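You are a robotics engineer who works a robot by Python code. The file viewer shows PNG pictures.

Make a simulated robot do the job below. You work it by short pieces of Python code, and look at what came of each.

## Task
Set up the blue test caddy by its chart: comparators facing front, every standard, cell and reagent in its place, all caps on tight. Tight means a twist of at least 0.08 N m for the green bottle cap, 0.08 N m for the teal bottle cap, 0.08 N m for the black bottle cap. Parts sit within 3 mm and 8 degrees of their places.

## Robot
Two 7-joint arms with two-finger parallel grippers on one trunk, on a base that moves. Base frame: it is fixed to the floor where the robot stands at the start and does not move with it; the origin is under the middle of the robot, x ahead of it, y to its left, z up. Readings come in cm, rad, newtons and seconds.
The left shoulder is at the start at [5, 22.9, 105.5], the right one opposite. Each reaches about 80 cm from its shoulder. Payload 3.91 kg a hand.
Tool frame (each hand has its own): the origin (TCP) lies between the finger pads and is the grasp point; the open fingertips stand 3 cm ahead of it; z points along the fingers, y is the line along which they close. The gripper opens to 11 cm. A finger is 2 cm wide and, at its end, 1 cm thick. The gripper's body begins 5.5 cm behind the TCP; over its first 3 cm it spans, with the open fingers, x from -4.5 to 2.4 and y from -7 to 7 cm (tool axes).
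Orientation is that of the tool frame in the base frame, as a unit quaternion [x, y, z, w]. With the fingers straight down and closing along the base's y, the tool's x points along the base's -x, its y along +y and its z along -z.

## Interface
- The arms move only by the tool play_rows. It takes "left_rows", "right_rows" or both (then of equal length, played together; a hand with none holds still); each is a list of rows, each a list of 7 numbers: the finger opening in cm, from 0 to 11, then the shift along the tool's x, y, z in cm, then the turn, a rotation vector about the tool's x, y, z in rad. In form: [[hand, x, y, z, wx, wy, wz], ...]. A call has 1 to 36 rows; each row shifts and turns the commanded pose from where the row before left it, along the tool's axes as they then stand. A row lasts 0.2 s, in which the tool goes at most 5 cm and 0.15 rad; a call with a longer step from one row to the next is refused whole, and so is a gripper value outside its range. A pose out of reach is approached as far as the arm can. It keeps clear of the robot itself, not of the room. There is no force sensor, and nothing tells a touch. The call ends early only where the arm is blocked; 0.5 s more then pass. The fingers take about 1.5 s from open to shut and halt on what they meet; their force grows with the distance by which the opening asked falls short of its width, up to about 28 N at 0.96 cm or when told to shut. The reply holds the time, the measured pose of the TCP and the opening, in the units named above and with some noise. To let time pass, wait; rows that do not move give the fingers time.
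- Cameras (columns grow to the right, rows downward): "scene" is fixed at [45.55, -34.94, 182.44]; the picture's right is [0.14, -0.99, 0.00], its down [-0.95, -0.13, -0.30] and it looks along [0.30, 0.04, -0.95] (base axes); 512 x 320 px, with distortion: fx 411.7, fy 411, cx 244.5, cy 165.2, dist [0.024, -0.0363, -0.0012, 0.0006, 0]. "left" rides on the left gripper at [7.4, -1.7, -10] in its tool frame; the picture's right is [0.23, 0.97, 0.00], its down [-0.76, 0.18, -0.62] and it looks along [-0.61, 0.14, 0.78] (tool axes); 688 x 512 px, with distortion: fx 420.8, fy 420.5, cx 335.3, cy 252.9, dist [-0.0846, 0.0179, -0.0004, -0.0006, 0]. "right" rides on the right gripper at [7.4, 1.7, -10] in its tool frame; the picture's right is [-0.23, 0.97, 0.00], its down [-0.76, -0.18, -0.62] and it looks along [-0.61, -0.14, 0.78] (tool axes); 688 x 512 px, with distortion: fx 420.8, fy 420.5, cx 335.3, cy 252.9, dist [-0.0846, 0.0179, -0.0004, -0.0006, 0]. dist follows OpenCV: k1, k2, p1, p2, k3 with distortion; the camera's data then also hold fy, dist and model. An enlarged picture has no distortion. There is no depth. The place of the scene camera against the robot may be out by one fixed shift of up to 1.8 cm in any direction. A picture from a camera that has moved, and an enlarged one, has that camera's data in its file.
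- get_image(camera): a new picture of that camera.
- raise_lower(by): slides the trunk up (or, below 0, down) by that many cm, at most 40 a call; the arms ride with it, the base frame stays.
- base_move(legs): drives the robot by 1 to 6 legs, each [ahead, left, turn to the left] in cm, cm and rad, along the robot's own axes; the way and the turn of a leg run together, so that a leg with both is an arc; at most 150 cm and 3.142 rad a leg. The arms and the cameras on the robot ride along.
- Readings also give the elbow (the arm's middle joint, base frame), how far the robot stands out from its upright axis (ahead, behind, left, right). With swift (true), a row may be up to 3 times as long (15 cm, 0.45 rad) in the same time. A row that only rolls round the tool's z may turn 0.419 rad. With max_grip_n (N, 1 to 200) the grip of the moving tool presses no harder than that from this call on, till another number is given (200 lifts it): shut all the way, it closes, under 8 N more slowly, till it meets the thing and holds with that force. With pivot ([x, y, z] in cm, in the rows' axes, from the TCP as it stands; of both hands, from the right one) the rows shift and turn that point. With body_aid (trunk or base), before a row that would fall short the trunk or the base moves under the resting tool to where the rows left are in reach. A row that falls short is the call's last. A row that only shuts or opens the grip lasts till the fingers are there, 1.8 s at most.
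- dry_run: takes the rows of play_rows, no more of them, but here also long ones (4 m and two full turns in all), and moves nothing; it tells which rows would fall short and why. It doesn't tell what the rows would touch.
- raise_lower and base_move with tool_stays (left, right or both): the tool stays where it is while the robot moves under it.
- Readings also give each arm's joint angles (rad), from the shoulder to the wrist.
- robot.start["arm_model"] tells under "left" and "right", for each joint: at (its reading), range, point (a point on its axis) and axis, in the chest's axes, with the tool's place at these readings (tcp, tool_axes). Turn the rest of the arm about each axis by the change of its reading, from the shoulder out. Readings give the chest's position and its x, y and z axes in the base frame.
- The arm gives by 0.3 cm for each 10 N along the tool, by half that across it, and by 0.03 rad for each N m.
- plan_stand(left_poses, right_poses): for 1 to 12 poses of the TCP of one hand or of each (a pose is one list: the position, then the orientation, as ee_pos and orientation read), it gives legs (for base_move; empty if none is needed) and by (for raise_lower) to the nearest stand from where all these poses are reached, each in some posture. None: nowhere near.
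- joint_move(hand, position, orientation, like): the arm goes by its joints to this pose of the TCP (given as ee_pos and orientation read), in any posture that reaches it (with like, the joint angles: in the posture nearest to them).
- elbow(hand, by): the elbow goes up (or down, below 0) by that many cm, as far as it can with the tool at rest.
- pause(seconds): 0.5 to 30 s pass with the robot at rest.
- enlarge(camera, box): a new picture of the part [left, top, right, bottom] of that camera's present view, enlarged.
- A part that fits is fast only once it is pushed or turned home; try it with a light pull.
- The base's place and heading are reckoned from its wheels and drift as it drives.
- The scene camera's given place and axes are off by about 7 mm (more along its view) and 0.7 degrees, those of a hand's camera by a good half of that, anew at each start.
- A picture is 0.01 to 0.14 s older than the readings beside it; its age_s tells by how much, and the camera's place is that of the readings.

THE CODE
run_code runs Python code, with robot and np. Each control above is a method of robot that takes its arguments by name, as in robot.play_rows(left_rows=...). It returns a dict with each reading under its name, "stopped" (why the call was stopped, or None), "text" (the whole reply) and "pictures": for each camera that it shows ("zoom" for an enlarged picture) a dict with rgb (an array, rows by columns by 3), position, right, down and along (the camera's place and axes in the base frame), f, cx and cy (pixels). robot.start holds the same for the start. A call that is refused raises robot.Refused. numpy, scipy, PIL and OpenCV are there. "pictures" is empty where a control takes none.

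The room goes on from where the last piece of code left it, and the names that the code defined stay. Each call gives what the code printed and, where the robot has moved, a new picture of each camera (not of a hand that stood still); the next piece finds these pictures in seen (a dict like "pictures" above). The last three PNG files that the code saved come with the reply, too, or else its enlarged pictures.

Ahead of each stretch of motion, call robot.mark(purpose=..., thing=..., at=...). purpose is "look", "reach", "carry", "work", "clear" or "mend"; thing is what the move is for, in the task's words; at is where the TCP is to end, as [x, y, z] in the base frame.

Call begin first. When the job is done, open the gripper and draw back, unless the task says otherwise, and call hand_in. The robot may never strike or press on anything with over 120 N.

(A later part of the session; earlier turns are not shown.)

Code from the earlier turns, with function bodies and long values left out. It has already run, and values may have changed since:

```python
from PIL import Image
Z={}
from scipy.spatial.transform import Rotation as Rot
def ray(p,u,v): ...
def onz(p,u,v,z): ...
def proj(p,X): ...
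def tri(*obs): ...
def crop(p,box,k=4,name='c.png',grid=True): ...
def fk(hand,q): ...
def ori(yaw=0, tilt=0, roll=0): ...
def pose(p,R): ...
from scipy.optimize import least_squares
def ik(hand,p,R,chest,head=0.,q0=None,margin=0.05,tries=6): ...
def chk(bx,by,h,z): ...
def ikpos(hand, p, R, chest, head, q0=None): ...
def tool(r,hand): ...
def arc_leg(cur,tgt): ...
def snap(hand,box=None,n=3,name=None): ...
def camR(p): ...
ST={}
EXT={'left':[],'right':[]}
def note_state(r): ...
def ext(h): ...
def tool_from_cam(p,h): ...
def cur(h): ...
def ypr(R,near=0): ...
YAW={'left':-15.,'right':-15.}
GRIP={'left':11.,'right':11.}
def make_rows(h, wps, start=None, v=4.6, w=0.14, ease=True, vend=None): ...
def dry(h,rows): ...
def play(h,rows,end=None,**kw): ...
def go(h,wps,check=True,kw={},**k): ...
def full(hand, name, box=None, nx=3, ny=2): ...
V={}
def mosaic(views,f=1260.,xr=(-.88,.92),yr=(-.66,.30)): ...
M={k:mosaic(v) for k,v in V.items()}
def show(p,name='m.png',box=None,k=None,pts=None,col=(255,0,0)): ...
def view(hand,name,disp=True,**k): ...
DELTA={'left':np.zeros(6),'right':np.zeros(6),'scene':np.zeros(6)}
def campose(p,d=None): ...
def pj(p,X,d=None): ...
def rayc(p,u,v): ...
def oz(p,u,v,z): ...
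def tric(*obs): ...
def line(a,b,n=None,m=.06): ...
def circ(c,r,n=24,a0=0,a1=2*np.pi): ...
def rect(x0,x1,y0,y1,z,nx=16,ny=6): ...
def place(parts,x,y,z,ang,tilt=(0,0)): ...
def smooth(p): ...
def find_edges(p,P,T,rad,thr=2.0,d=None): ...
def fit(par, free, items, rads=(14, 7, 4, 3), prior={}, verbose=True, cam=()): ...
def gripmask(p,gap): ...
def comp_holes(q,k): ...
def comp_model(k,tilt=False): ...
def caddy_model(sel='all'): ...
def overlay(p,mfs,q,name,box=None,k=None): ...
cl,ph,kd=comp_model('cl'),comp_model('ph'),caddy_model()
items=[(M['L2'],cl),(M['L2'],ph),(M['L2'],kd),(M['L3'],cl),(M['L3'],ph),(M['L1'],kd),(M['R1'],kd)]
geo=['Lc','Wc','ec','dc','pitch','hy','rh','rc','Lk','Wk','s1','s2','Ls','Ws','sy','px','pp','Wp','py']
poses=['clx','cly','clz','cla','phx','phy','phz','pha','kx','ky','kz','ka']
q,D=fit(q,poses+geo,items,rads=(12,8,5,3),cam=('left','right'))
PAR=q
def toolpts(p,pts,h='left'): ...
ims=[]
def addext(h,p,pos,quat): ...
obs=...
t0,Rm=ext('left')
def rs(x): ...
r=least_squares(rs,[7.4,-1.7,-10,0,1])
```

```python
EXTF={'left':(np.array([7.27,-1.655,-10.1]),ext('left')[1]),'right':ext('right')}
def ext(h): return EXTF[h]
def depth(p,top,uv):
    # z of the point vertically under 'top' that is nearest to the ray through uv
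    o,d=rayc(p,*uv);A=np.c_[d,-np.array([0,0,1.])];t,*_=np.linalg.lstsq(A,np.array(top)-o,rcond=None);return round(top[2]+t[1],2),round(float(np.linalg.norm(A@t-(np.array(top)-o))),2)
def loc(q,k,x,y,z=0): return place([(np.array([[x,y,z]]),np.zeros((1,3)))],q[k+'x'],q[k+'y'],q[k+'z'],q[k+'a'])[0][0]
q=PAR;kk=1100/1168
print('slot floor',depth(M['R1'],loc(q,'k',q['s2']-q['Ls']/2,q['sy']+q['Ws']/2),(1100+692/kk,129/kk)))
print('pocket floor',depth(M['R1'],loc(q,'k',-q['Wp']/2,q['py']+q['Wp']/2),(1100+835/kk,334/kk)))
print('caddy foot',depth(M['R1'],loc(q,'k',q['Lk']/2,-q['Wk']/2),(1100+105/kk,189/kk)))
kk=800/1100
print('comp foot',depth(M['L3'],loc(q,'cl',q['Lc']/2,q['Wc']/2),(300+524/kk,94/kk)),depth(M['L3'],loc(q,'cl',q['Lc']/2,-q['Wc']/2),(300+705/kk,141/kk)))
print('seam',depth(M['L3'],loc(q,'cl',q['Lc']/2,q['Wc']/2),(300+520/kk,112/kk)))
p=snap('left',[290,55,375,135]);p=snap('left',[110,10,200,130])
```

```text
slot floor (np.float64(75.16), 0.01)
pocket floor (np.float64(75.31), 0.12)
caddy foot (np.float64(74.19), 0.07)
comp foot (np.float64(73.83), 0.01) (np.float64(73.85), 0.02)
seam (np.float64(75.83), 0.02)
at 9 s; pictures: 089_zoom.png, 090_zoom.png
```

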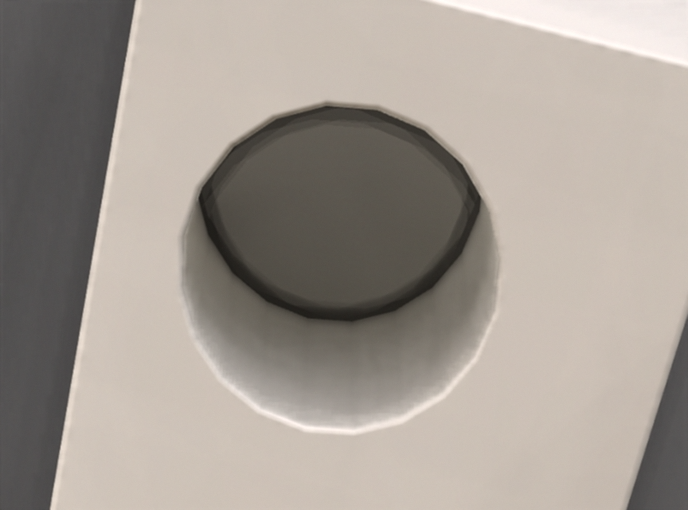

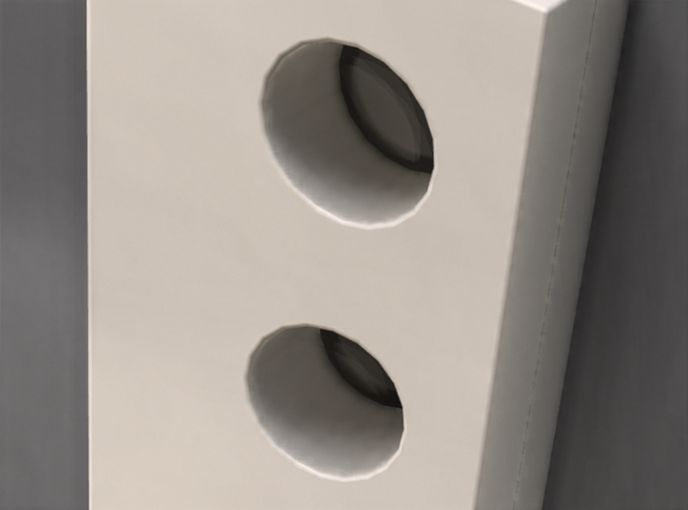

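```python
def grip(h,g,**kw):
    return play(h,[[g,0,0,0,0,0,0]],**kw)
q=PAR
gp=np.array([q['clx'],q['cly'],79.3]);ya=q['cla']+180
robot.mark(purpose='reach',thing='chlorine comparator',at=gp.round(1).tolist())
r=go('left',[(gp+[0,-.3,4],ya,6.4),(gp,ya,6.4,2.5)])
p,R=cur('left');print('err',(p-gp).round(2))
if r and np.abs(p-gp).max()<.35:
    grip('left',0)
    view('left','L4')
slotCl=loc(q,'k',q['s2'],q['sy']);slotpH=loc(q,'k',q['s1'],q['sy']);print(slotCl,slotpH)
```

```text
left t 10.9 pos [64.8  -8.11 81.17] ee [64.51, -8.08, 81.27] ypr [ 8.53e+01 -4.00e-02 -5.21e+00] gap 6.68 q [1.717, 1.765, -1.955, 2.471, -1.845, 1.388, -0.658] chest [30.05, -35.76, 105.41]
err [ 0.86 -0.43  1.87]
[ 65.46415506 -54.93919612  76.94635027] [ 67.00188425 -34.51271582  76.94635027]
at 11 s; pictures: scene, left
```

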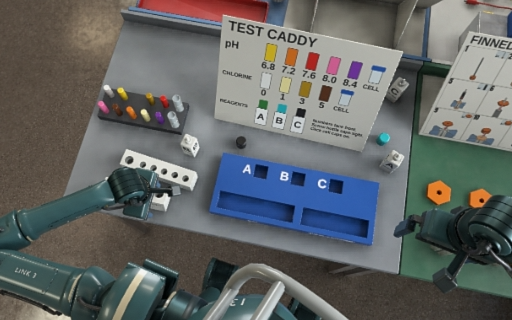

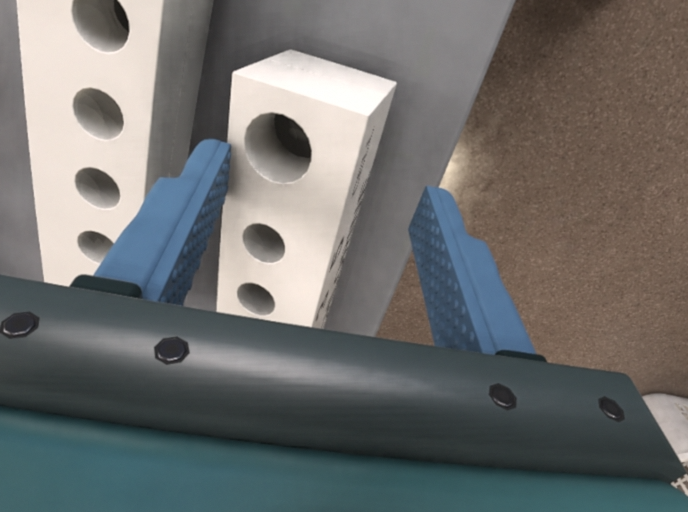

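```python
print(r['text'])
view('left','L4')
p=snap('scene',[90,130,230,240])
Image.fromarray(p['rgb']).save('s.png')
```

```text
clock: 10.9
left_ee_pos: [64.51, -8.08, 81.27]
left_orientation: [-0.676, 0.736, -0.033, 0.029]
left_finger_gap: 6.68
left_joint angles: [1.717, 1.765, -1.955, 2.471, -1.845, 1.388, -0.658]
left_elbow: [45.01, 15.92, 104.03]
right_ee_pos: [58.06, -66.73, 108.88]
right_orientation: [0.131, 0.991, 0.001, 0.001]
right_finger_gap: 11.0
right_joint angles: [2.0, 0.932, -1.309, 1.955, -1.065, 2.009, -1.967]
right_elbow: [40.48, -86.75, 114.19]
left joints allow a turn about the tool's z of: [2.269, -3.665]
trunk travel left (down, up): [-27.5, 22.8]
robot x, y, heading: [30.1, -35.78, -0.257]
stands out: [39.3, 29.5, 60.0, 53.5]
chest position: [30.05, -35.76, 105.41]
chest axes: [[0.9662, -0.2577, 0.0017], [0.2577, 0.9662, 0.0026], [-0.0023, -0.0021, 1.0]]
at 11 s; pictures: L4.png, s.png
```

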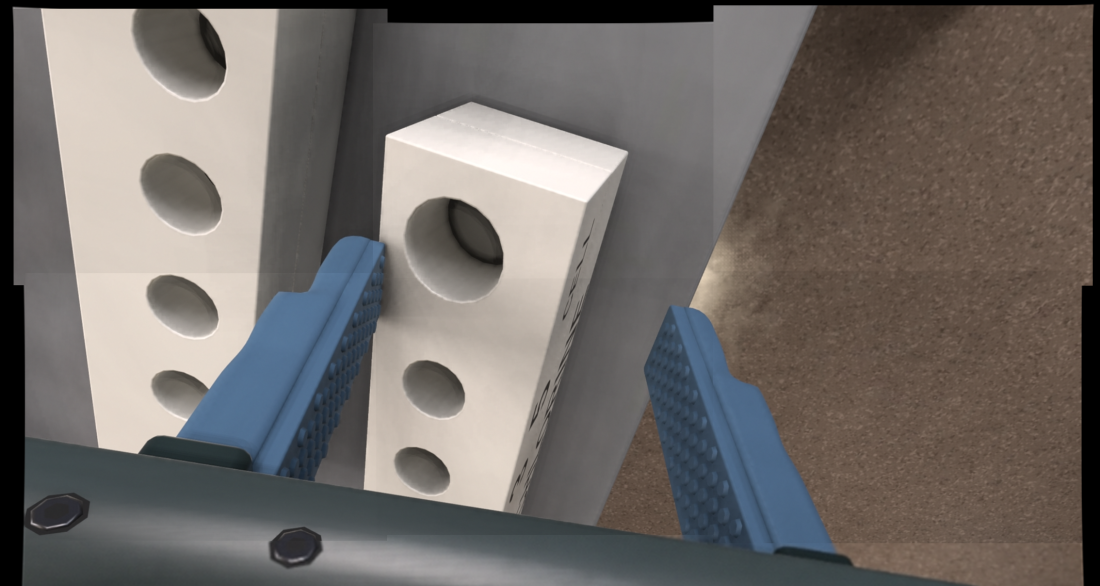

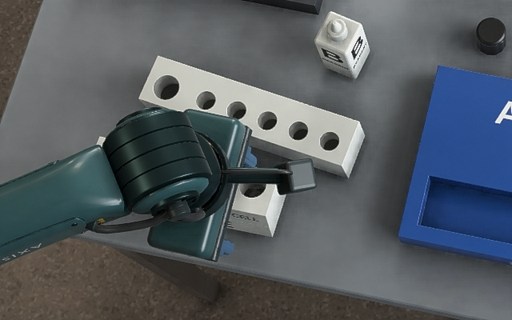

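```python
gripmask(M['L4'],6.68)
overlay(M['L4'],[cl,ph],PAR,'c.png')
p=M['L4'];tp,tR=tool_from_cam(p,'left')
for s in(-1,1): print('tip',(tp+tR@np.array([0,s*3.34,3])).round(2))
a,b,pts=fk('left',r['left_joint angles']);Rc=np.array(r['chest axes']).T
print('fk',(Rc@a+r['chest position']).round(2),ypr(Rc@b,86).round(2))
```

```text
tip [68.38 -8.41 78.48]
tip [61.75 -7.86 77.88]
fk [64.59 -7.98 81.08] [ 8.525e+01 -8.000e-02 -5.090e+00]
at 11 s; pictures: c.png
```

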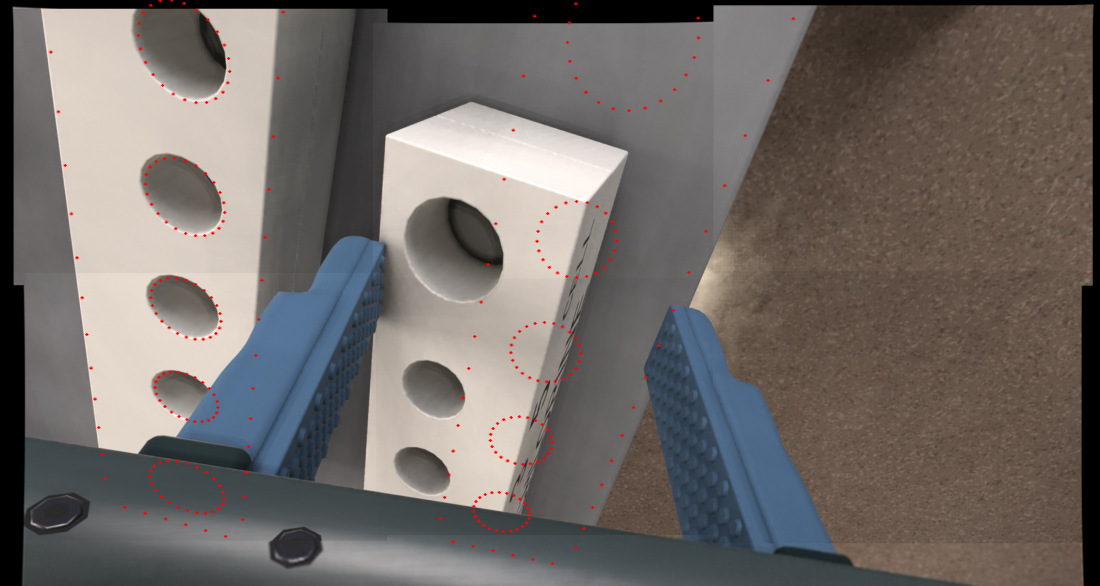

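```python
k=1/0.485;p=M['L4']
for uv in [(386,136),(585,203),(454,249),(433,389),(422,470)]: print(oz(p,uv[0]*k,uv[1]*k,78.47).round(2))
for uv in [(471,101),(628,152)]: print('foot',oz(p,uv[0]*k,uv[1]*k,73.85).round(2))
print(make_rows('left',[(gp+[0,-.3,4],ya,6.4),(gp,ya,6.4,2.5)],start=tool_from_cam(M['L3'],'left'))[0])
print(gp,ya)
```

```text
[ 68.33 -11.7   78.47]
[ 64.11 -11.07  78.47]
[66.8  -9.54 78.47]
[67.12 -5.52 78.47]
[67.33 -2.47 78.47]
foot [ 67.41 -11.61  73.85]
foot [ 63.07 -11.05  73.85]
[[6.4, -1.458443880724936, 0.08390042387859344, 1.0145178145536495, 0.00335287444608311, 0.001398685386381793, 0.0020324424472185974], [6.4, -2.753922886204175, 0.16793552512086818, 2.2346655863237017, 0.006288421841983733, 0.002644848144139348, 0.00380394631959807], [6.4, -0.8514541044767782, 0.05819679406682414, 2.399077485356421, 0.0014245226992710396, 0.0006030481288408255, 0.0008602427539157239], [6.4, -0.1470778723885878, 0.011310385828834103, 1.927316541566583, 0.0, 0.0, 0.0], [6.4, -0.022287370578323636, 0.00171391356331998, 0.966283263851409, 0.0, 0.0, 0.0]]
[63.93523358 -7.67853933 79.3       ] 85.60257134342697
at 11 s; pictures: none, as the robot has not moved
```

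```python
robot.mark(purpose='mend',thing='chlorine comparator',at=[63.9,-7.7,86.3])
r=robot.raise_lower(by=7);note_state(r);print(r['text'])
p,R=cur('left');print(p.round(2),ypr(R,86).round(2))
view('left','L5');
```

```text
clock: 12.4
left_ee_pos: [63.99, -7.91, 86.34]
left_orientation: [-0.677, 0.736, -0.001, 0.001]
left_finger_gap: 6.36
left_joint angles: [1.717, 1.723, -2.025, 2.429, -1.822, 1.386, -0.66]
left_elbow: [46.29, 15.87, 111.33]
right_ee_pos: [58.22, -66.41, 115.89]
right_orientation: [0.131, 0.991, 0.0, -0.001]
right_finger_gap: 11.0
right_joint angles: [1.997, 0.932, -1.307, 1.955, -1.065, 2.009, -1.967]
right_elbow: [40.32, -86.58, 121.26]
trunk travel left (down, up): [-34.5, 15.8]
robot x, y, heading: [30.09, -35.78, -0.257]
stands out: [39.5, 29.5, 60.3, 53.3]
chest position: [30.27, -35.58, 112.49]
chest axes: [[0.9663, -0.2576, -0.0001], [0.2576, 0.9663, 0.0], [0.0001, 0.0, 1.0]]
[63.89 -7.85 86.19] [ 8.521e+01  1.000e-01 -1.000e-02]
at 12 s; pictures: scene, right, left, L5.png
```

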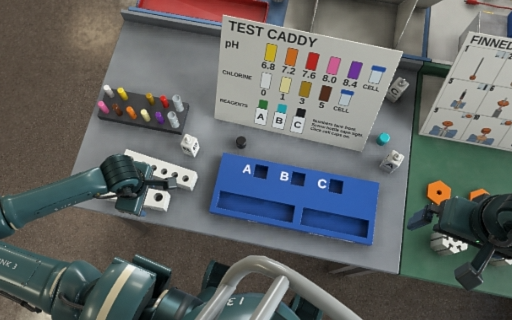

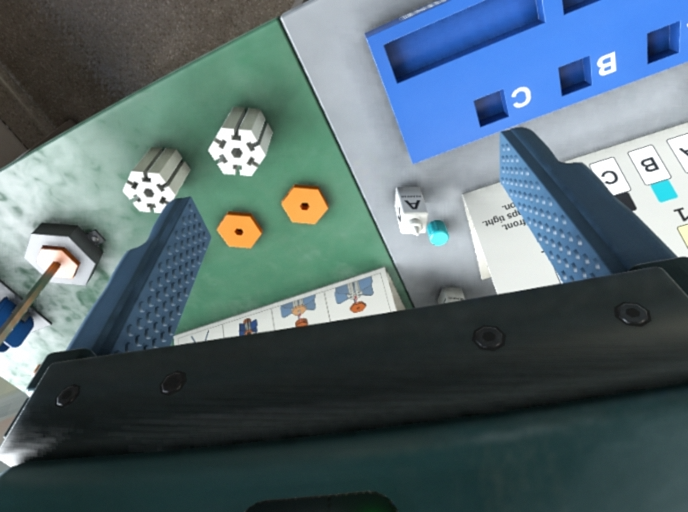

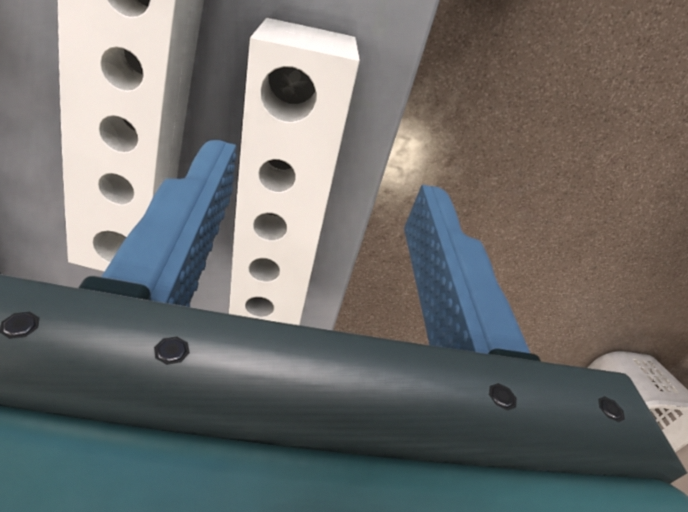

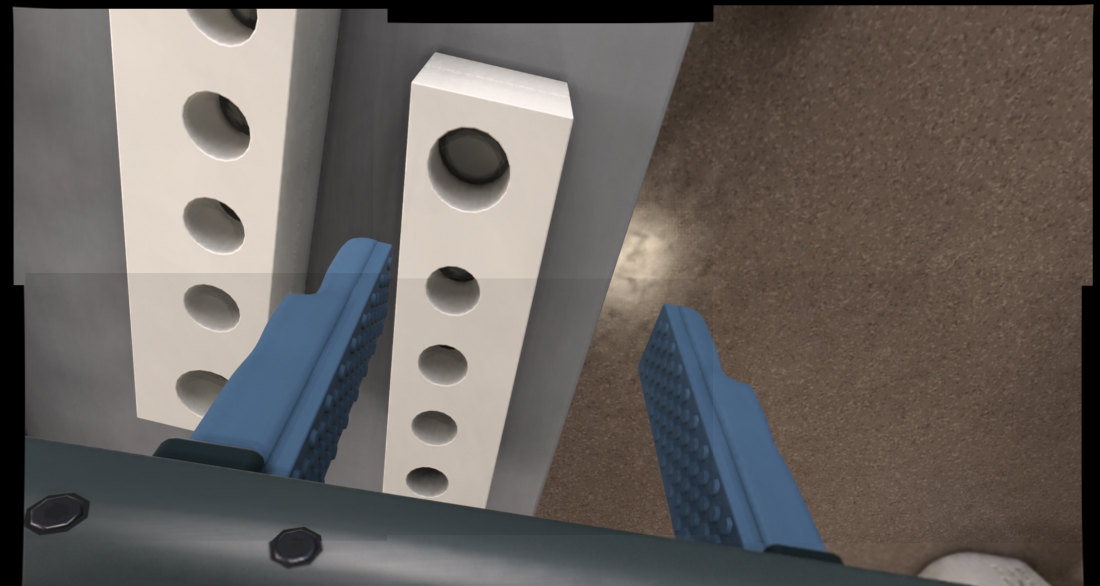

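```python
gripmask(M['L5'],6.36)
k=1/0.485;p=M['L5']
a=oz(p,469*k,169*k,78.47);b=oz(p,427*k,481*k,78.47);ang=np.degrees(np.arctan2(*(a-b)[1::-1]));print(a,b,ang)
q=dict(PAR);c=(a+b)/2+.4*np.array([np.sin(np.radians(ang)),-np.cos(np.radians(ang)),0]);q.update(clx=c[0],cly=c[1],cla=ang)
q,_=fit(q,['clx','cly','clz','cla','phx','phy','phz','pha'],[(p,cl),(p,ph)],rads=(14,7,4,3))
PAR.update({k:q[k] for k in('clx','cly','cla')})
qa=np.array([1.824,1.543,-1.768,2.496,-1.515,1.607,-0.426]);qb=np.array([1.717,1.723,-2.025,2.429,-1.822,1.386,-0.66])
Rc=Rot.from_euler('z',-.26).as_matrix();ch=np.array([30.27,-35.6,105.5])
for t in np.linspace(0,1,5):
    a,b,pts=fk('left',qa+t*(qb-qa));print((Rc@a+ch).round(1),ypr(Rc@b,86).round(1),(Rc@pts[3]+ch).round(1))
for j in range(7):
    qq=qa.copy();qq[j]=qb[j];print(j+1,(Rc@(fk('left',qq)[0]-fk('left',qa)[0])).round(1))
```

```text
[65.76268544 -9.46594672 78.47      ] [66.57200785  3.37397845 78.47      ] -93.60667944948135
clx=65.770  cly=-2.974  clz=78.422  cla=-93.575  phx=73.477  phy=-7.736  phz=78.393  pha=78.529
n,med px [(122, 0.19), (101, 0.39)]
[ 63.9 -12.9  87.8] [86.1  0.3  0.6] [ 51.7  14.4 105.8]
[ 64.3 -11.8  85.7] [86.2 -0.3  0.5] [ 50.4  14.9 105.3]
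[ 64.4 -10.6  83.6] [86.2 -0.5  0.3] [ 49.1  15.2 104.9]
[64.3 -9.2 81.4] [85.8 -0.4  0.1] [ 47.7  15.6 104.5]
[63.9 -7.8 79.2] [85.2 -0.1 -0. ] [ 46.3  15.8 104.2]
1 [-1.9  0.5 -2.2]
2 [-0.8  3.1 -0.4]
3 [-5.   1.5 -4.9]
4 [1.8 0.8 0.1]
5 [5.4 2.  0.9]
6 [ 1.5 -3.9  0.4]
7 [ 0. -0. -0.]
at 12 s; pictures: none, as the robot has not moved
```

```python
q=PAR;gp=np.array([q['clx'],q['cly'],79.25]);ya=q['cla']+180
robot.mark(purpose='mend',thing='chlorine comparator',at=[round(gp[0],1),round(gp[1],1),86.2])
r=go('left',[([gp[0],gp[1],86.2],ya,6.4,1.5)])
view('left','L6');gripmask(M['L6'],6.4)
q,_=fit(PAR,['clx','cly','clz','cla','phx','phy','phz','pha'],[(M['L6'],cl),(M['L6'],ph)],rads=(14,7,4,3))
```

```text
left t 13.7 pos [65.92 -3.06 86.34] ee [65.9, -3.07, 86.3] ypr [ 8.673e+01 -2.500e-01 -1.000e-02] gap 6.36 q [1.702, 1.822, -1.967, 2.307, -1.775, 1.393, -0.859] chest [30.27, -35.58, 112.48]
clx=65.929  cly=-2.999  clz=78.458  cla=-93.580  phx=73.630  phy=-7.779  phz=78.463  pha=78.592
n,med px [(135, 0.25), (78, 0.42)]
at 14 s; pictures: scene, left, L6.png
```

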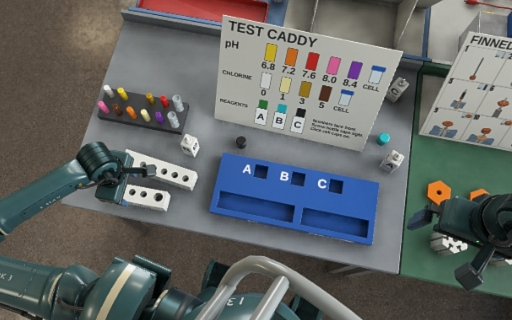

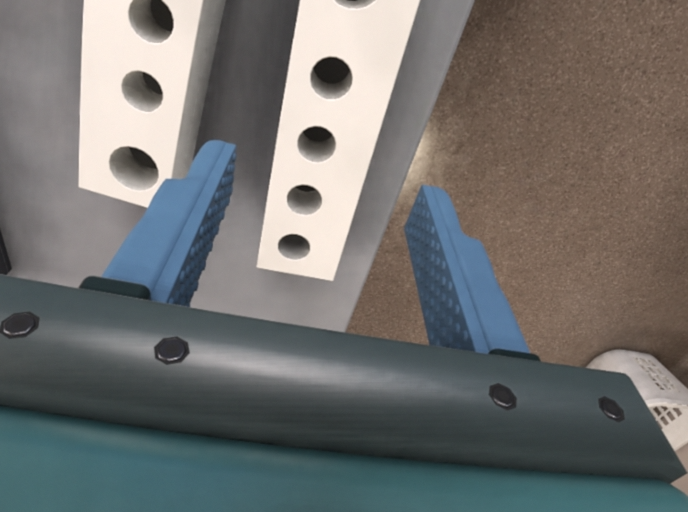

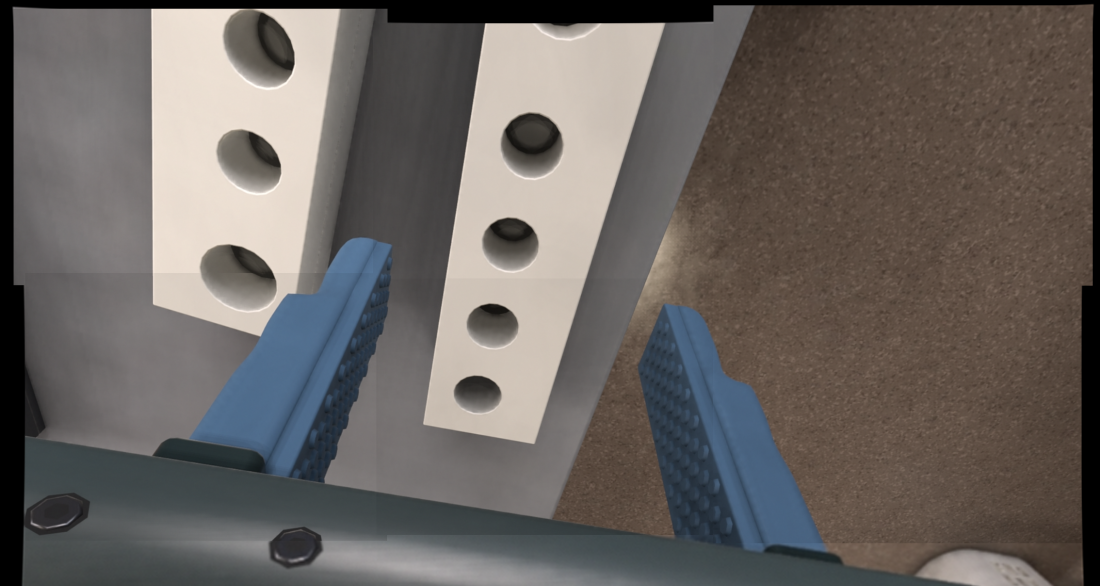

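```python
PAR.update({k:q[k] for k in('clx','cly','cla')})
robot.mark(purpose='reach',thing='chlorine comparator',at=[65.9,-3.0,79.3])
r=robot.raise_lower(by=-7.05);note_state(r)
p,R=cur('left');print(p.round(2),ypr(R,86).round(2),r['left_finger_gap'])
if abs(p[2]-79.3)<.3:
    r=grip('left',0)
view('left','L7');gripmask(M['L7'],4.4)
q,_=fit(PAR,['clx','cly','clz','cla'],[(M['L7'],cl)],rads=(14,7,4,3))
```

```text
[65.74 -3.1  79.35] [86.71 -0.1  -0.15] 6.36
left t 16.1 pos [65.74 -3.09 79.36] ee [65.9, -3.04, 79.37] ypr [86.72 -0.09 -0.11] gap 4.37 q [1.714, 1.824, -1.977, 2.307, -1.777, 1.396, -0.86] chest [30.35, -35.71, 105.48]
clx=65.746  cly=-3.044  clz=78.507  cla=-93.557
n,med px [(81, 0.3)]
at 16 s; pictures: scene, right, left, L7.png
```

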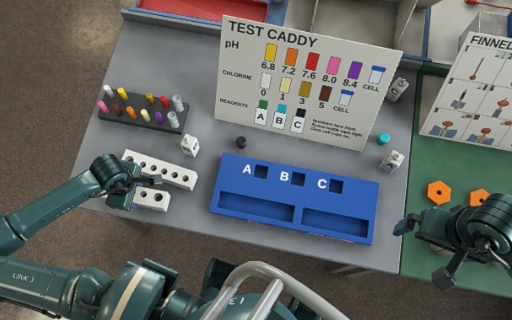

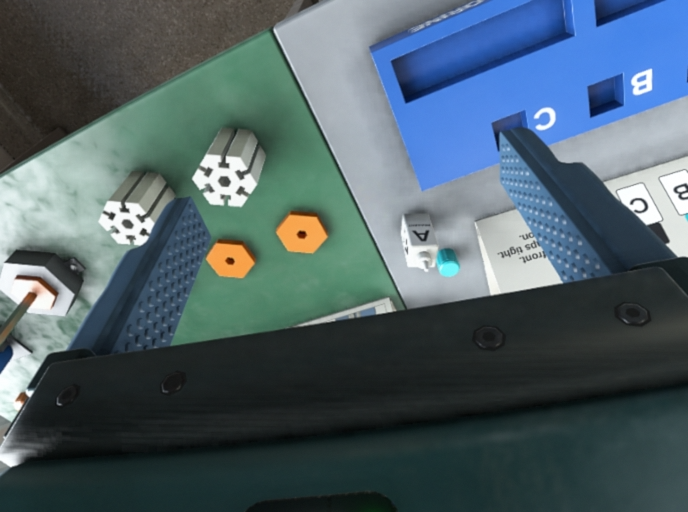

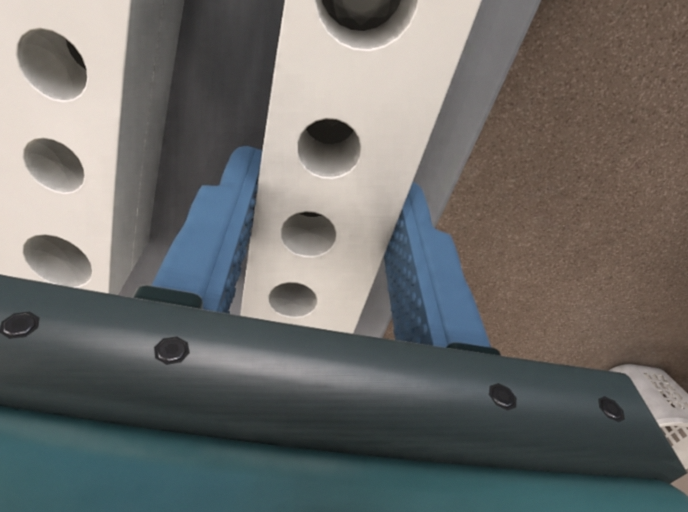

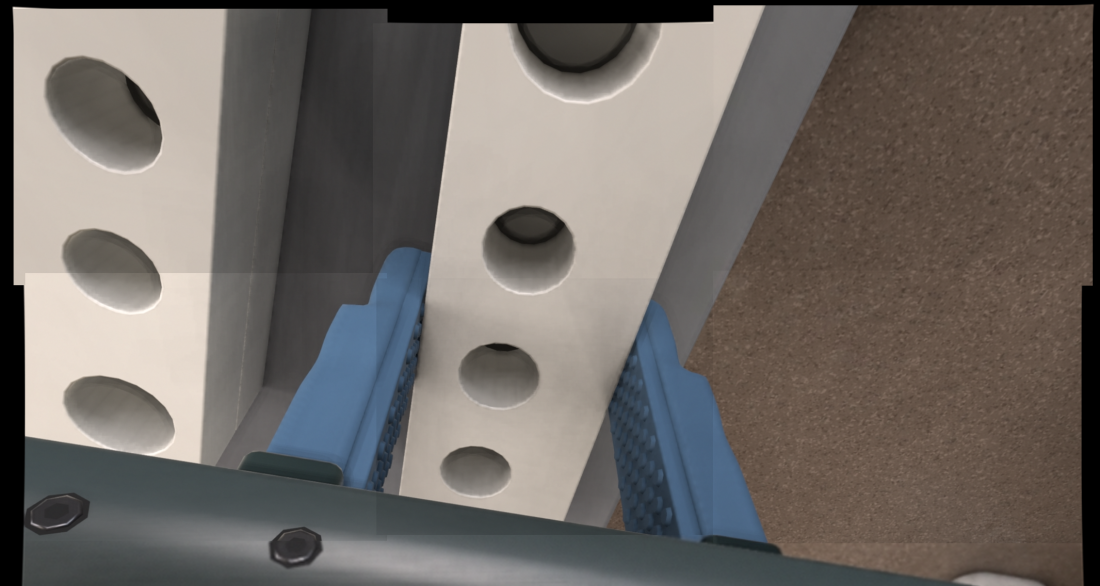

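```python
CMD={}
def setcmd(h):
    p,R=cur(h);CMD[h]=((p+np.array(ST[h+'_ee_pos']))/2,R)
setcmd('left');setcmd('right')
def integ(h,rows):
    p,R=CMD[h]
    for r_ in rows:
        p=p+R@np.array(r_[1:4]);R=R@Rot.from_rotvec(r_[4:7]).as_matrix()
    CMD[h]=(p,R)
LOG=[]
def play2(rows,ends={},**kw):
    n=max(len(v) for v in rows.values())
    rows={h:v+[[v[-1][0],0,0,0,0,0,0]]*(n-len(v)) for h,v in rows.items()}
    for i in range(0,n,36):
        r=robot.play_rows(**{h+'_rows':v[i:i+36] for h,v in rows.items()},**kw);note_state(r)
        if r['stopped'] or 'short' in r['text']: print('STOPPED',r['stopped'],r['text']);break
    for h,v in rows.items():
        integ(h,v);GRIP[h]=v[-1][0];p,R=cur(h);YAW[h]=ypr(R,ends[h][3] if ends.get(h) is not None else YAW[h])[0]
        c=CMD[h];LOG.append((h,c[0],ypr(c[1],YAW[h]),p,ypr(R,YAW[h]),np.array(r[h+'_ee_pos']),r[h+'_joint angles']))
        print(h,'t',r['clock'],'cmd',c[0].round(2),ypr(c[1],YAW[h]).round(2),'| cam-cmd',(p-c[0]).round(2),'ee-cmd',(r[h+'_ee_pos']-c[0]).round(2),'dang',(ypr(R,YAW[h])-ypr(c[1],YAW[h])).round(2),'gap',r[h+'_finger_gap'],'q',np.round(r[h+'_joint angles'],2).tolist(),'trunk',r['chest position'][2])
    return r
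def play(h,rows,end=None,**kw): return play2({h:rows},{h:end},**kw)
def go2(paths,kw={},check=True,**k):
    rows={};ends={}
    for h,w in paths.items(): rows[h],ends[h],_=make_rows(h,w,start=CMD[h],**k)
    n=max(len(v) for v in rows.values())
    if check:
        t=robot.dry_run(**{h+'_rows':(v+[[v[-1][0],0,0,0,0,0,0]]*(n-len(v)))[:36] for h,v in rows.items()})['text']
        if 'every row is in reach' not in t: print('DRY:',t);return None
    return play2(rows,ends,**kw)
def go(h,wps,**k): return go2({h:wps},**k)
ys=PAR['ka']+180+.28
robot.mark(purpose='carry',thing='chlorine comparator',at=[65.5,-54.9,80.6])
p0=CMD['left'][0]
r=go2({'left':[(p0+[0,0,5],86.7,0,1.8),([69,-12,89],86.5,0,3),([68,-42,88.5],ys,0,4),([slotCl[0],slotCl[1],86.5],ys,0,3.5),([slotCl[0],slotCl[1],83.6],ys,0,1.5)],
       'right':[([60,-82,109],-25,None,2.5)]})
if r: view('left','L8');gripmask(M['L8'],4.4)
```

```text
left t 20.6 cmd [ 65.46 -54.94  83.6 ] [85.97 -0.    0.  ] | cam-cmd [ 0.05 -0.1   0.1 ] ee-cmd [-0.03 -0.05  0.13] dang [-0.18 -0.27 -0.03] gap 4.37 q [1.65, -0.03, -1.74, 1.52, -1.49, 1.4, 0.15] trunk 105.34
right t 20.6 cmd [ 60. -82. 109.] [-25.  -0.  -0.] | cam-cmd [0.23 0.02 0.1 ] ee-cmd [ 0.23 -0.1   0.07] dang [-0.1  -0.1  -0.18] gap 11.0 q [2.23, 1.12, -1.7, 1.63, -1.24, 2.02, -2.4] trunk 105.34
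at 21 s; pictures: scene, right, left, L8.png
```

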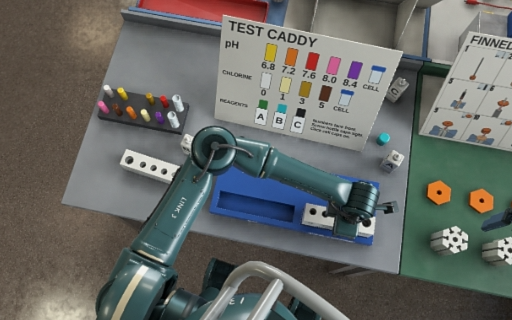

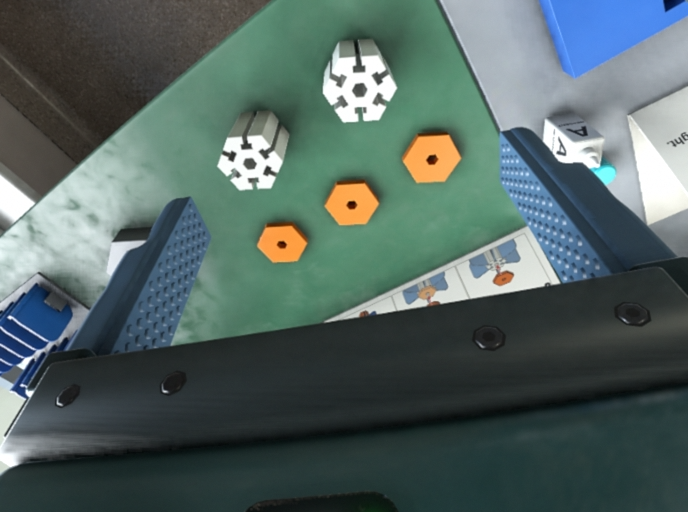

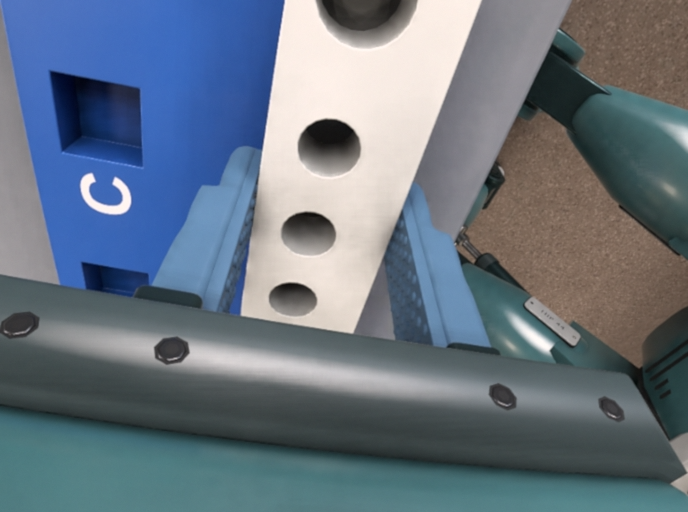

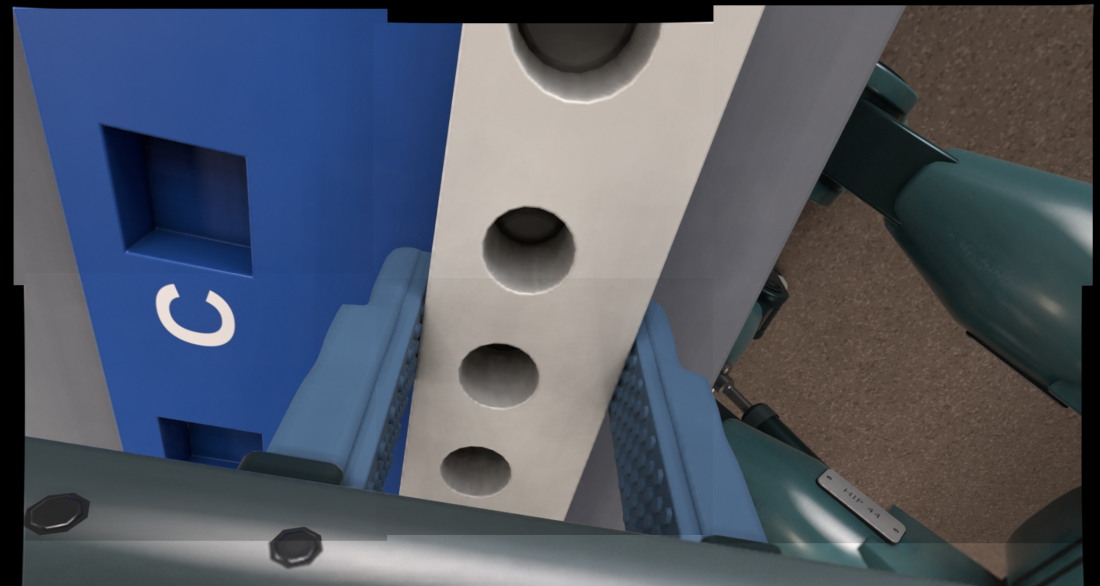

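```python
def caddy_back(q):
    parts=[line([-q['Lk']/2,q['Wk']/2,0],[q['Lk']/2,q['Wk']/2,0],60)]
    for i in(-1,0,1):
        c=q['px']+i*q['pp'];h=q['Wp']/2;parts+=rect(c-h,c+h,q['py']-h,q['py']+h,0,10,10)
    return place(parts,q['kx'],q['ky'],q['kz'],q['ka'])
clt=comp_model('cl',True);pht=comp_model('ph',True)
p=M['L8'];tp,tR=tool_from_cam(p,'left')
q=dict(PAR);q.update(clx=tp[0],cly=tp[1]+.05,clz=tp[2]-.85,cla=ypr(tR,86)[0]-180.28,clt0=0,clt1=0)
q,_=fit(q,['clx','cly','clz','cla','clt0','clt1','kx','ky','kz','ka'],[(p,clt),(p,caddy_back)],rads=(14,7,4,3))
overlay(p,[clt,caddy_back],q,'a.png')
bot=place([(np.array([[0,0,-4.62]]),np.zeros((1,3)))],q['clx'],q['cly'],q['clz'],q['cla'],(q['clt0'],q['clt1']))[0][0]
print('bottom',bot.round(2),'slot',loc(q,'k',q['s2'],q['sy']).round(2),'dyaw',q['ka']-q['cla'])
Image.fromarray(snap('right',[560,70,688,260])['rgb']).save('b.png')
```

```text
clx=65.517  cly=-54.988  clz=82.843  cla=-94.515  clt0=0.256  clt1=-0.163  kx=71.016  ky=-44.392  kz=76.929  ka=-94.444
n,med px [(80, 0.29), (66, 0.17)]
bottom [ 65.54 -55.    78.22] slot [ 65.62 -54.99  76.93] dyaw 0.07172340077917738
at 21 s; pictures: a.png, b.png
```

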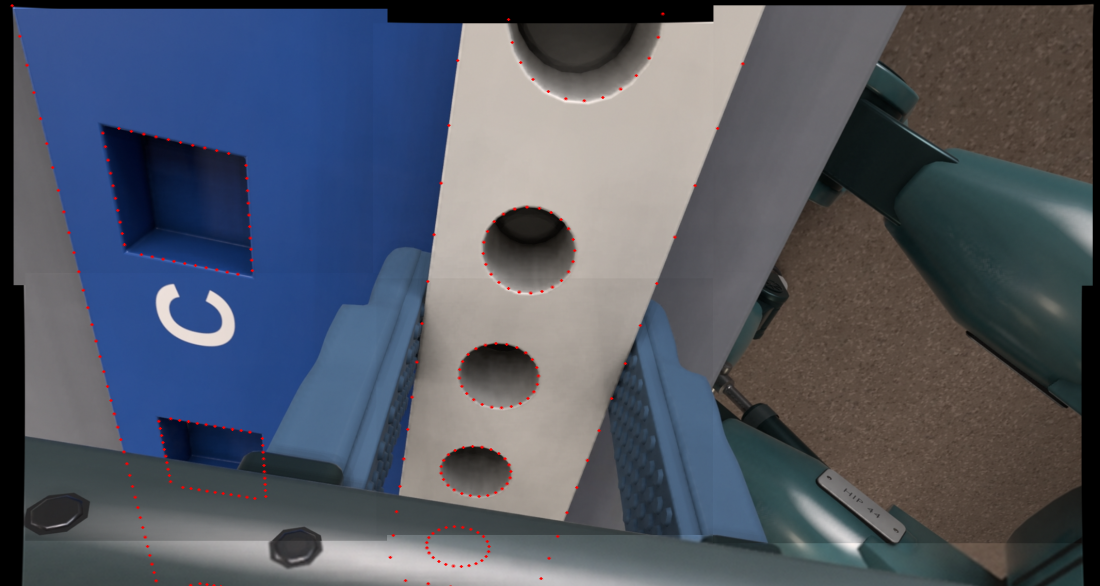

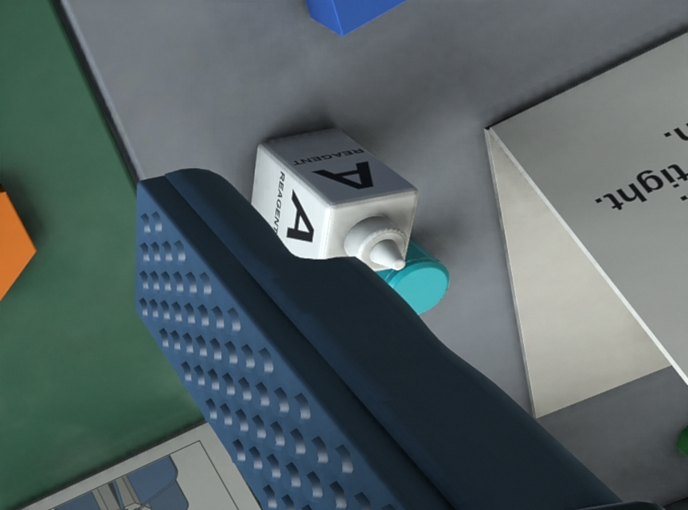

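```python
full('right','R2');M['R2']=mosaic(V['R2'])
def rel(h,wps,**k):
    # waypoints as offsets from the commanded pose: (dxyz, dypr, grip, speed)
    p,R=CMD[h];a=ypr(R,YAW[h])
    return go(h,[(p+np.array(w[0],float),a+np.r_[w[1],0,0][:3],)+tuple(w[2:]) for w in wps],**k)
robot.mark(purpose='carry',thing='chlorine comparator',at=[65.5,-54.9,80.5])
r=rel('left',[([.08,0,-.8],.05,0,.8),([.08,0,-3.1],.05,0,.8)])
view('left','L9',disp=False);gripmask(M['L9'],4.4);p=M['L9']
q.update(clz=q['clz']-3.1)
q,_=fit(q,['clx','cly','clz','cla','clt0','clt1','kx','ky','kz','ka'],[(p,clt),(p,caddy_back)],rads=(14,7,4,3))
print('top above caddy',q['clz']-q['kz'],'slot',loc(q,'k',q['s2'],q['sy']).round(2))
overlay(p,[clt,caddy_back],q,'a.png')
```

```text
left t 22.1 cmd [ 65.54 -54.94  80.5 ] [86.02 -0.    0.  ] | cam-cmd [-0.04  0.03  0.28] ee-cmd [-0.06  0.09  0.23] dang [-0.12 -0.3  -0.15] gap 4.37 q [1.6, -0.03, -1.78, 1.51, -1.54, 1.35, 0.16] trunk 105.34
clx=65.507  cly=-54.900  clz=79.968  cla=-94.455  clt0=0.822  clt1=-0.022  kx=71.008  ky=-44.295  kz=76.917  ka=-94.540
n,med px [(66, 0.35), (42, 0.23)]
top above caddy 3.0510828233492617 slot [ 65.59 -54.88  76.92]
at 22 s; pictures: scene, left, a.png
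```

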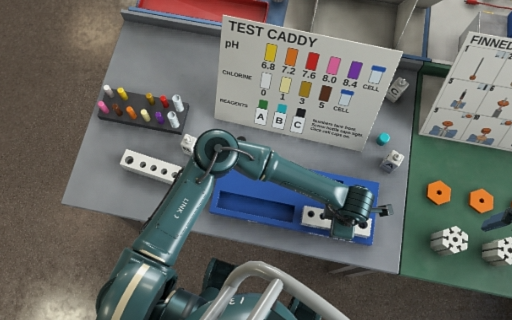

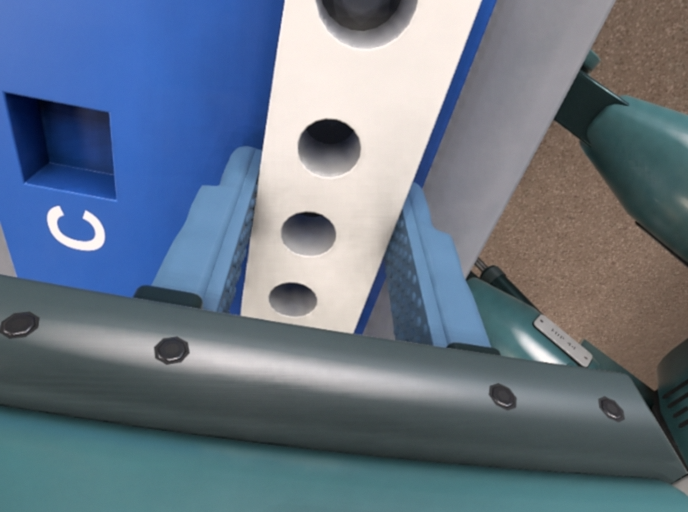

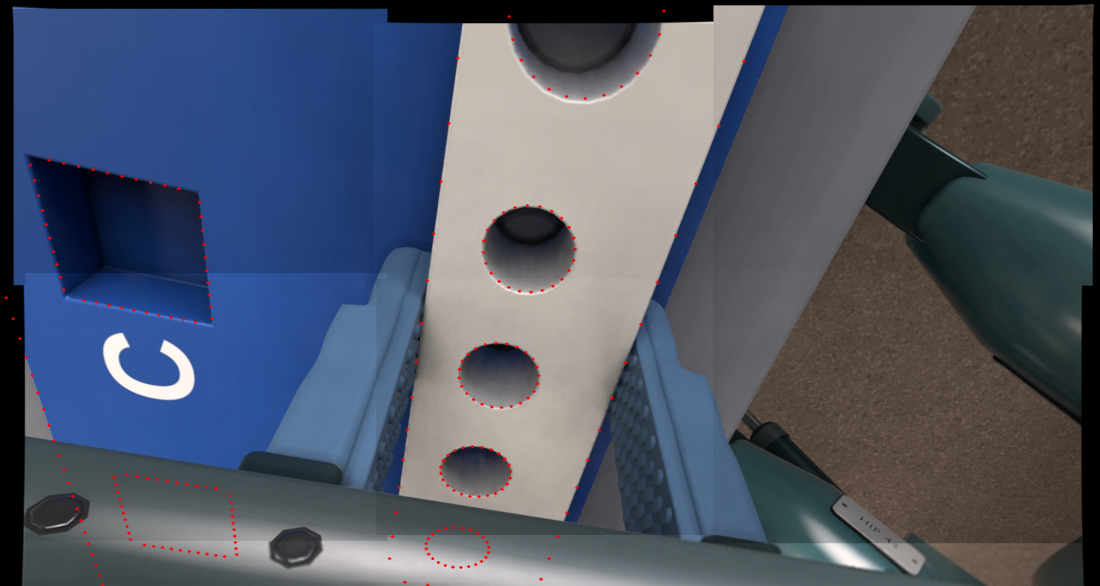

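```python
PAR.update({k:q[k] for k in('clx','cly','clz','cla')})
p0=CMD['left'][0]
wps=[(p0+[0,0,5.5],88,6.4,2.5),([80,-28,95],175,8),([92,-10,95],(245,18),10),([98.5,-8,91.5],(270,33,0),11)]
rows,end,Q=make_rows('left',wps,start=CMD['left']);print(len(rows));print(dry('left',rows))
print(ikpos('left',[98.5,-8,91.5],ori(270,33,0),[30.3,-35.6,105.4],-.26,q0=[1.5,1,-1.5,1,-1.5,1.5,2.0]))
```

```text
27
every row is in reach
(np.float64(0.001444102075760241), array([ 1.53398156,  0.79513318, -1.30752363,  0.51527317, -1.21179432,
        1.66718061,  1.59359475]))
at 22 s; pictures: scene
```

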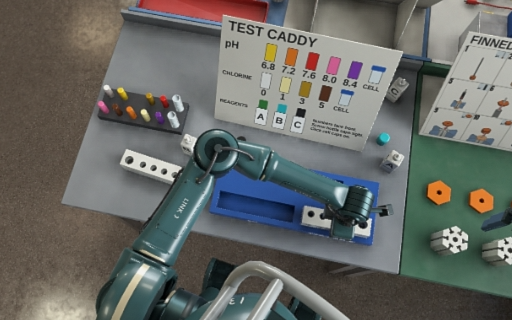

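```python
k=1/0.485
cBL=oz(M['L2'],580*k,496*k,73.95);cBR=oz(M['L2'],44*k,258*k,73.95);print(cBL.round(1),cBR.round(1),np.linalg.norm(cBL-cBR))
print('BR right cam',oz(M['R1'],743*k,355*k,73.95).round(1))
p=V['R2'][0];zz=snap('right',[560,70,688,260])
print('foot corner',oz(zz,535,418,74.0).round(1),'front',oz(zz,487,128,74).round(1),'green',oz(zz,690,438,75).round(1))
o=onz(Z['chart'],51,242,73.95)-cBL;print('scene offset',o)
W=np.linalg.norm(onz(Z['chart'],51,242,73.95)-onz(Z['chart'],365,312,73.95))
for z in np.arange(95,105,.1):
    a=onz(Z['chart'],70,21,z);b=onz(Z['chart'],453,99,z)
    if np.linalg.norm(a-b)<W: break
cTL=a-o;cTR=cTL+(cBR-cBL);print(cTL.round(1),cTR.round(1))
def quadpts(a,b,c,d,n=30):
    u,v=np.meshgrid(np.linspace(0,1,n),np.linspace(0,1,n));u=u.reshape(-1,1);v=v.reshape(-1,1)
    return (a*(1-u)+b*u)*(1-v)+(d*(1-u)+c*u)*v
def cylpts(x,y,r,z0,z1):
    return np.array([[x+r*np.cos(t),y+r*np.sin(t),z] for t in np.linspace(0,2*np.pi,12,endpoint=False) for z in np.arange(z0,z1+.01,(z1-z0)/max(1,int((z1-z0)/.7)))])
from scipy.spatial import cKDTree
OBST={'chart':quadpts(cBL,cBR,cTR,cTL,70),'B':cylpts(81.7,-14.6,2.4,74,83),'A':cylpts(84,-69.5,2.4,74,83),'C':cylpts(106,-70,2.4,74,83),
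 'rack':quadpts(*[np.array(a,float) for a in([87,13,82],[85.6,-11,82],[94.5,-11.6,82],[96,12.5,82])])}
def boxpts(x0,x1,y0,y1,z0,z1,s=1.):
    g=np.stack(np.meshgrid(*[np.linspace(a,b,max(2,int((b-a)/s)+1)) for a,b in((x0,x1),(y0,y1),(z0,z1))]),-1).reshape(-1,3)
    return g[(np.isclose(g,[x0,y0,z0])|np.isclose(g,[x1,y1,z1])).any(1)]
def handpts(h,g):
    cy=-1.7 if h=='left' else 1.7
    return {'finger':np.vstack([boxpts(-1,1,g/2,g/2+1,1,3),boxpts(-1,1,-g/2-1,-g/2,1,3),boxpts(-1.2,1.2,g/2,g/2+1.7,-5.5,1),boxpts(-1.2,1.2,-g/2-1.7,-g/2,-5.5,1)]),
     'body':np.vstack([boxpts(-4.5,2.4,-7,7,-8.5,-5.5),boxpts(-5,4,-7,7,-14,-8.5),boxpts(-5.5,5.5,-6,6,-25,-14)]),'cam':boxpts(4,11,cy-2.5,cy+2.5,-14,-8)}
def clearance(h,Q,obst=None):
    out={}
    for n,P in (obst or OBST).items():
        tr=cKDTree(P);best=(99,)
        for i in range(len(Q)-1):
          for t in(0,.5,1):
            q_=Q[i]*(1-t)+Q[i+1]*t;R=ori(*q_[3:6])
            for part,H in handpts(h,q_[6]).items():
                d=tr.query(H@R.T+q_[:3])[0].min()
                if d<best[0]: best=(round(float(d),1),part,i)
        out[n]=best
    return out
print(clearance('left',Q))
```

```text
[ 91.8 -19.4  74. ] [ 86.8 -61.7  74. ] 42.583037160360426
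BR right cam [ 86.7 -61.3  74. ]
foot corner [104.6 -63.5  74. ] front [ 87.  -61.4  74. ] green [109.8 -57.8  75. ]
scene offset [-0.0924213  -0.23939408  0.        ]
[107.1 -20.9 100.2] [102.1 -63.2 100.2]
{'chart': (7.8, 'finger', 23), 'B': (8.9, 'finger', 17), 'A': (14.2, 'cam', 0), 'C': (33.6, 'cam', 6), 'rack': (6.4, 'finger', 26)}
at 22 s; pictures: 174_zoom.png
```

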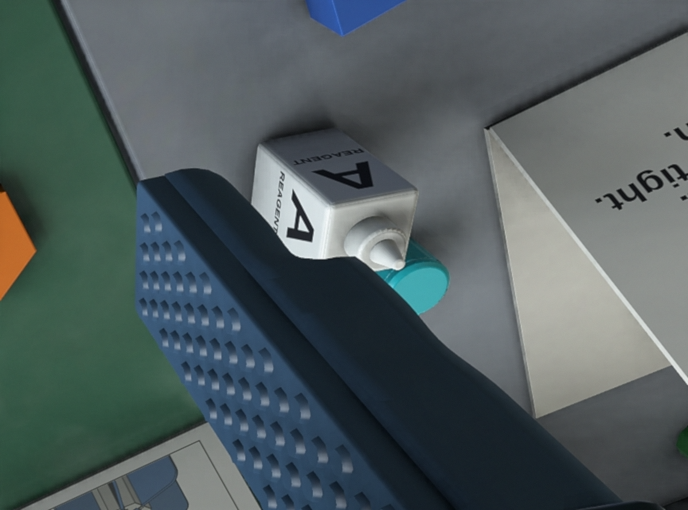

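```python
robot.mark(purpose='clear',thing='chlorine comparator',at=(p0+[0,0,5.5]).round(1).tolist())
grip('left',6.4)
robot.mark(purpose='look',thing='cell caps and green cap behind the chart',at=[98.5,-8,91.5])
r=go('left',wps)
if r: view('left','L10')
```

```text
left t 22.8 cmd [ 65.54 -54.94  80.5 ] [86.02 -0.    0.  ] | cam-cmd [-0.11 -0.04  0.14] ee-cmd [-0.18  0.03  0.15] dang [-0.11 -0.13 -0.19] gap 6.37 q [1.6, -0.04, -1.78, 1.51, -1.53, 1.36, 0.16] trunk 105.34
left t 28.8 cmd [98.5 -8.  91.5] [270.  33.   0.] | cam-cmd [0.03 0.14 0.06] ee-cmd [-0.03 -0.13  0.02] dang [-0.12  0.18 -0.12] gap 11.01 q [1.65, 0.79, -1.7, 0.5, -0.9, 1.6, 1.54] trunk 105.46
at 29 s; pictures: scene, left, L10.png
```

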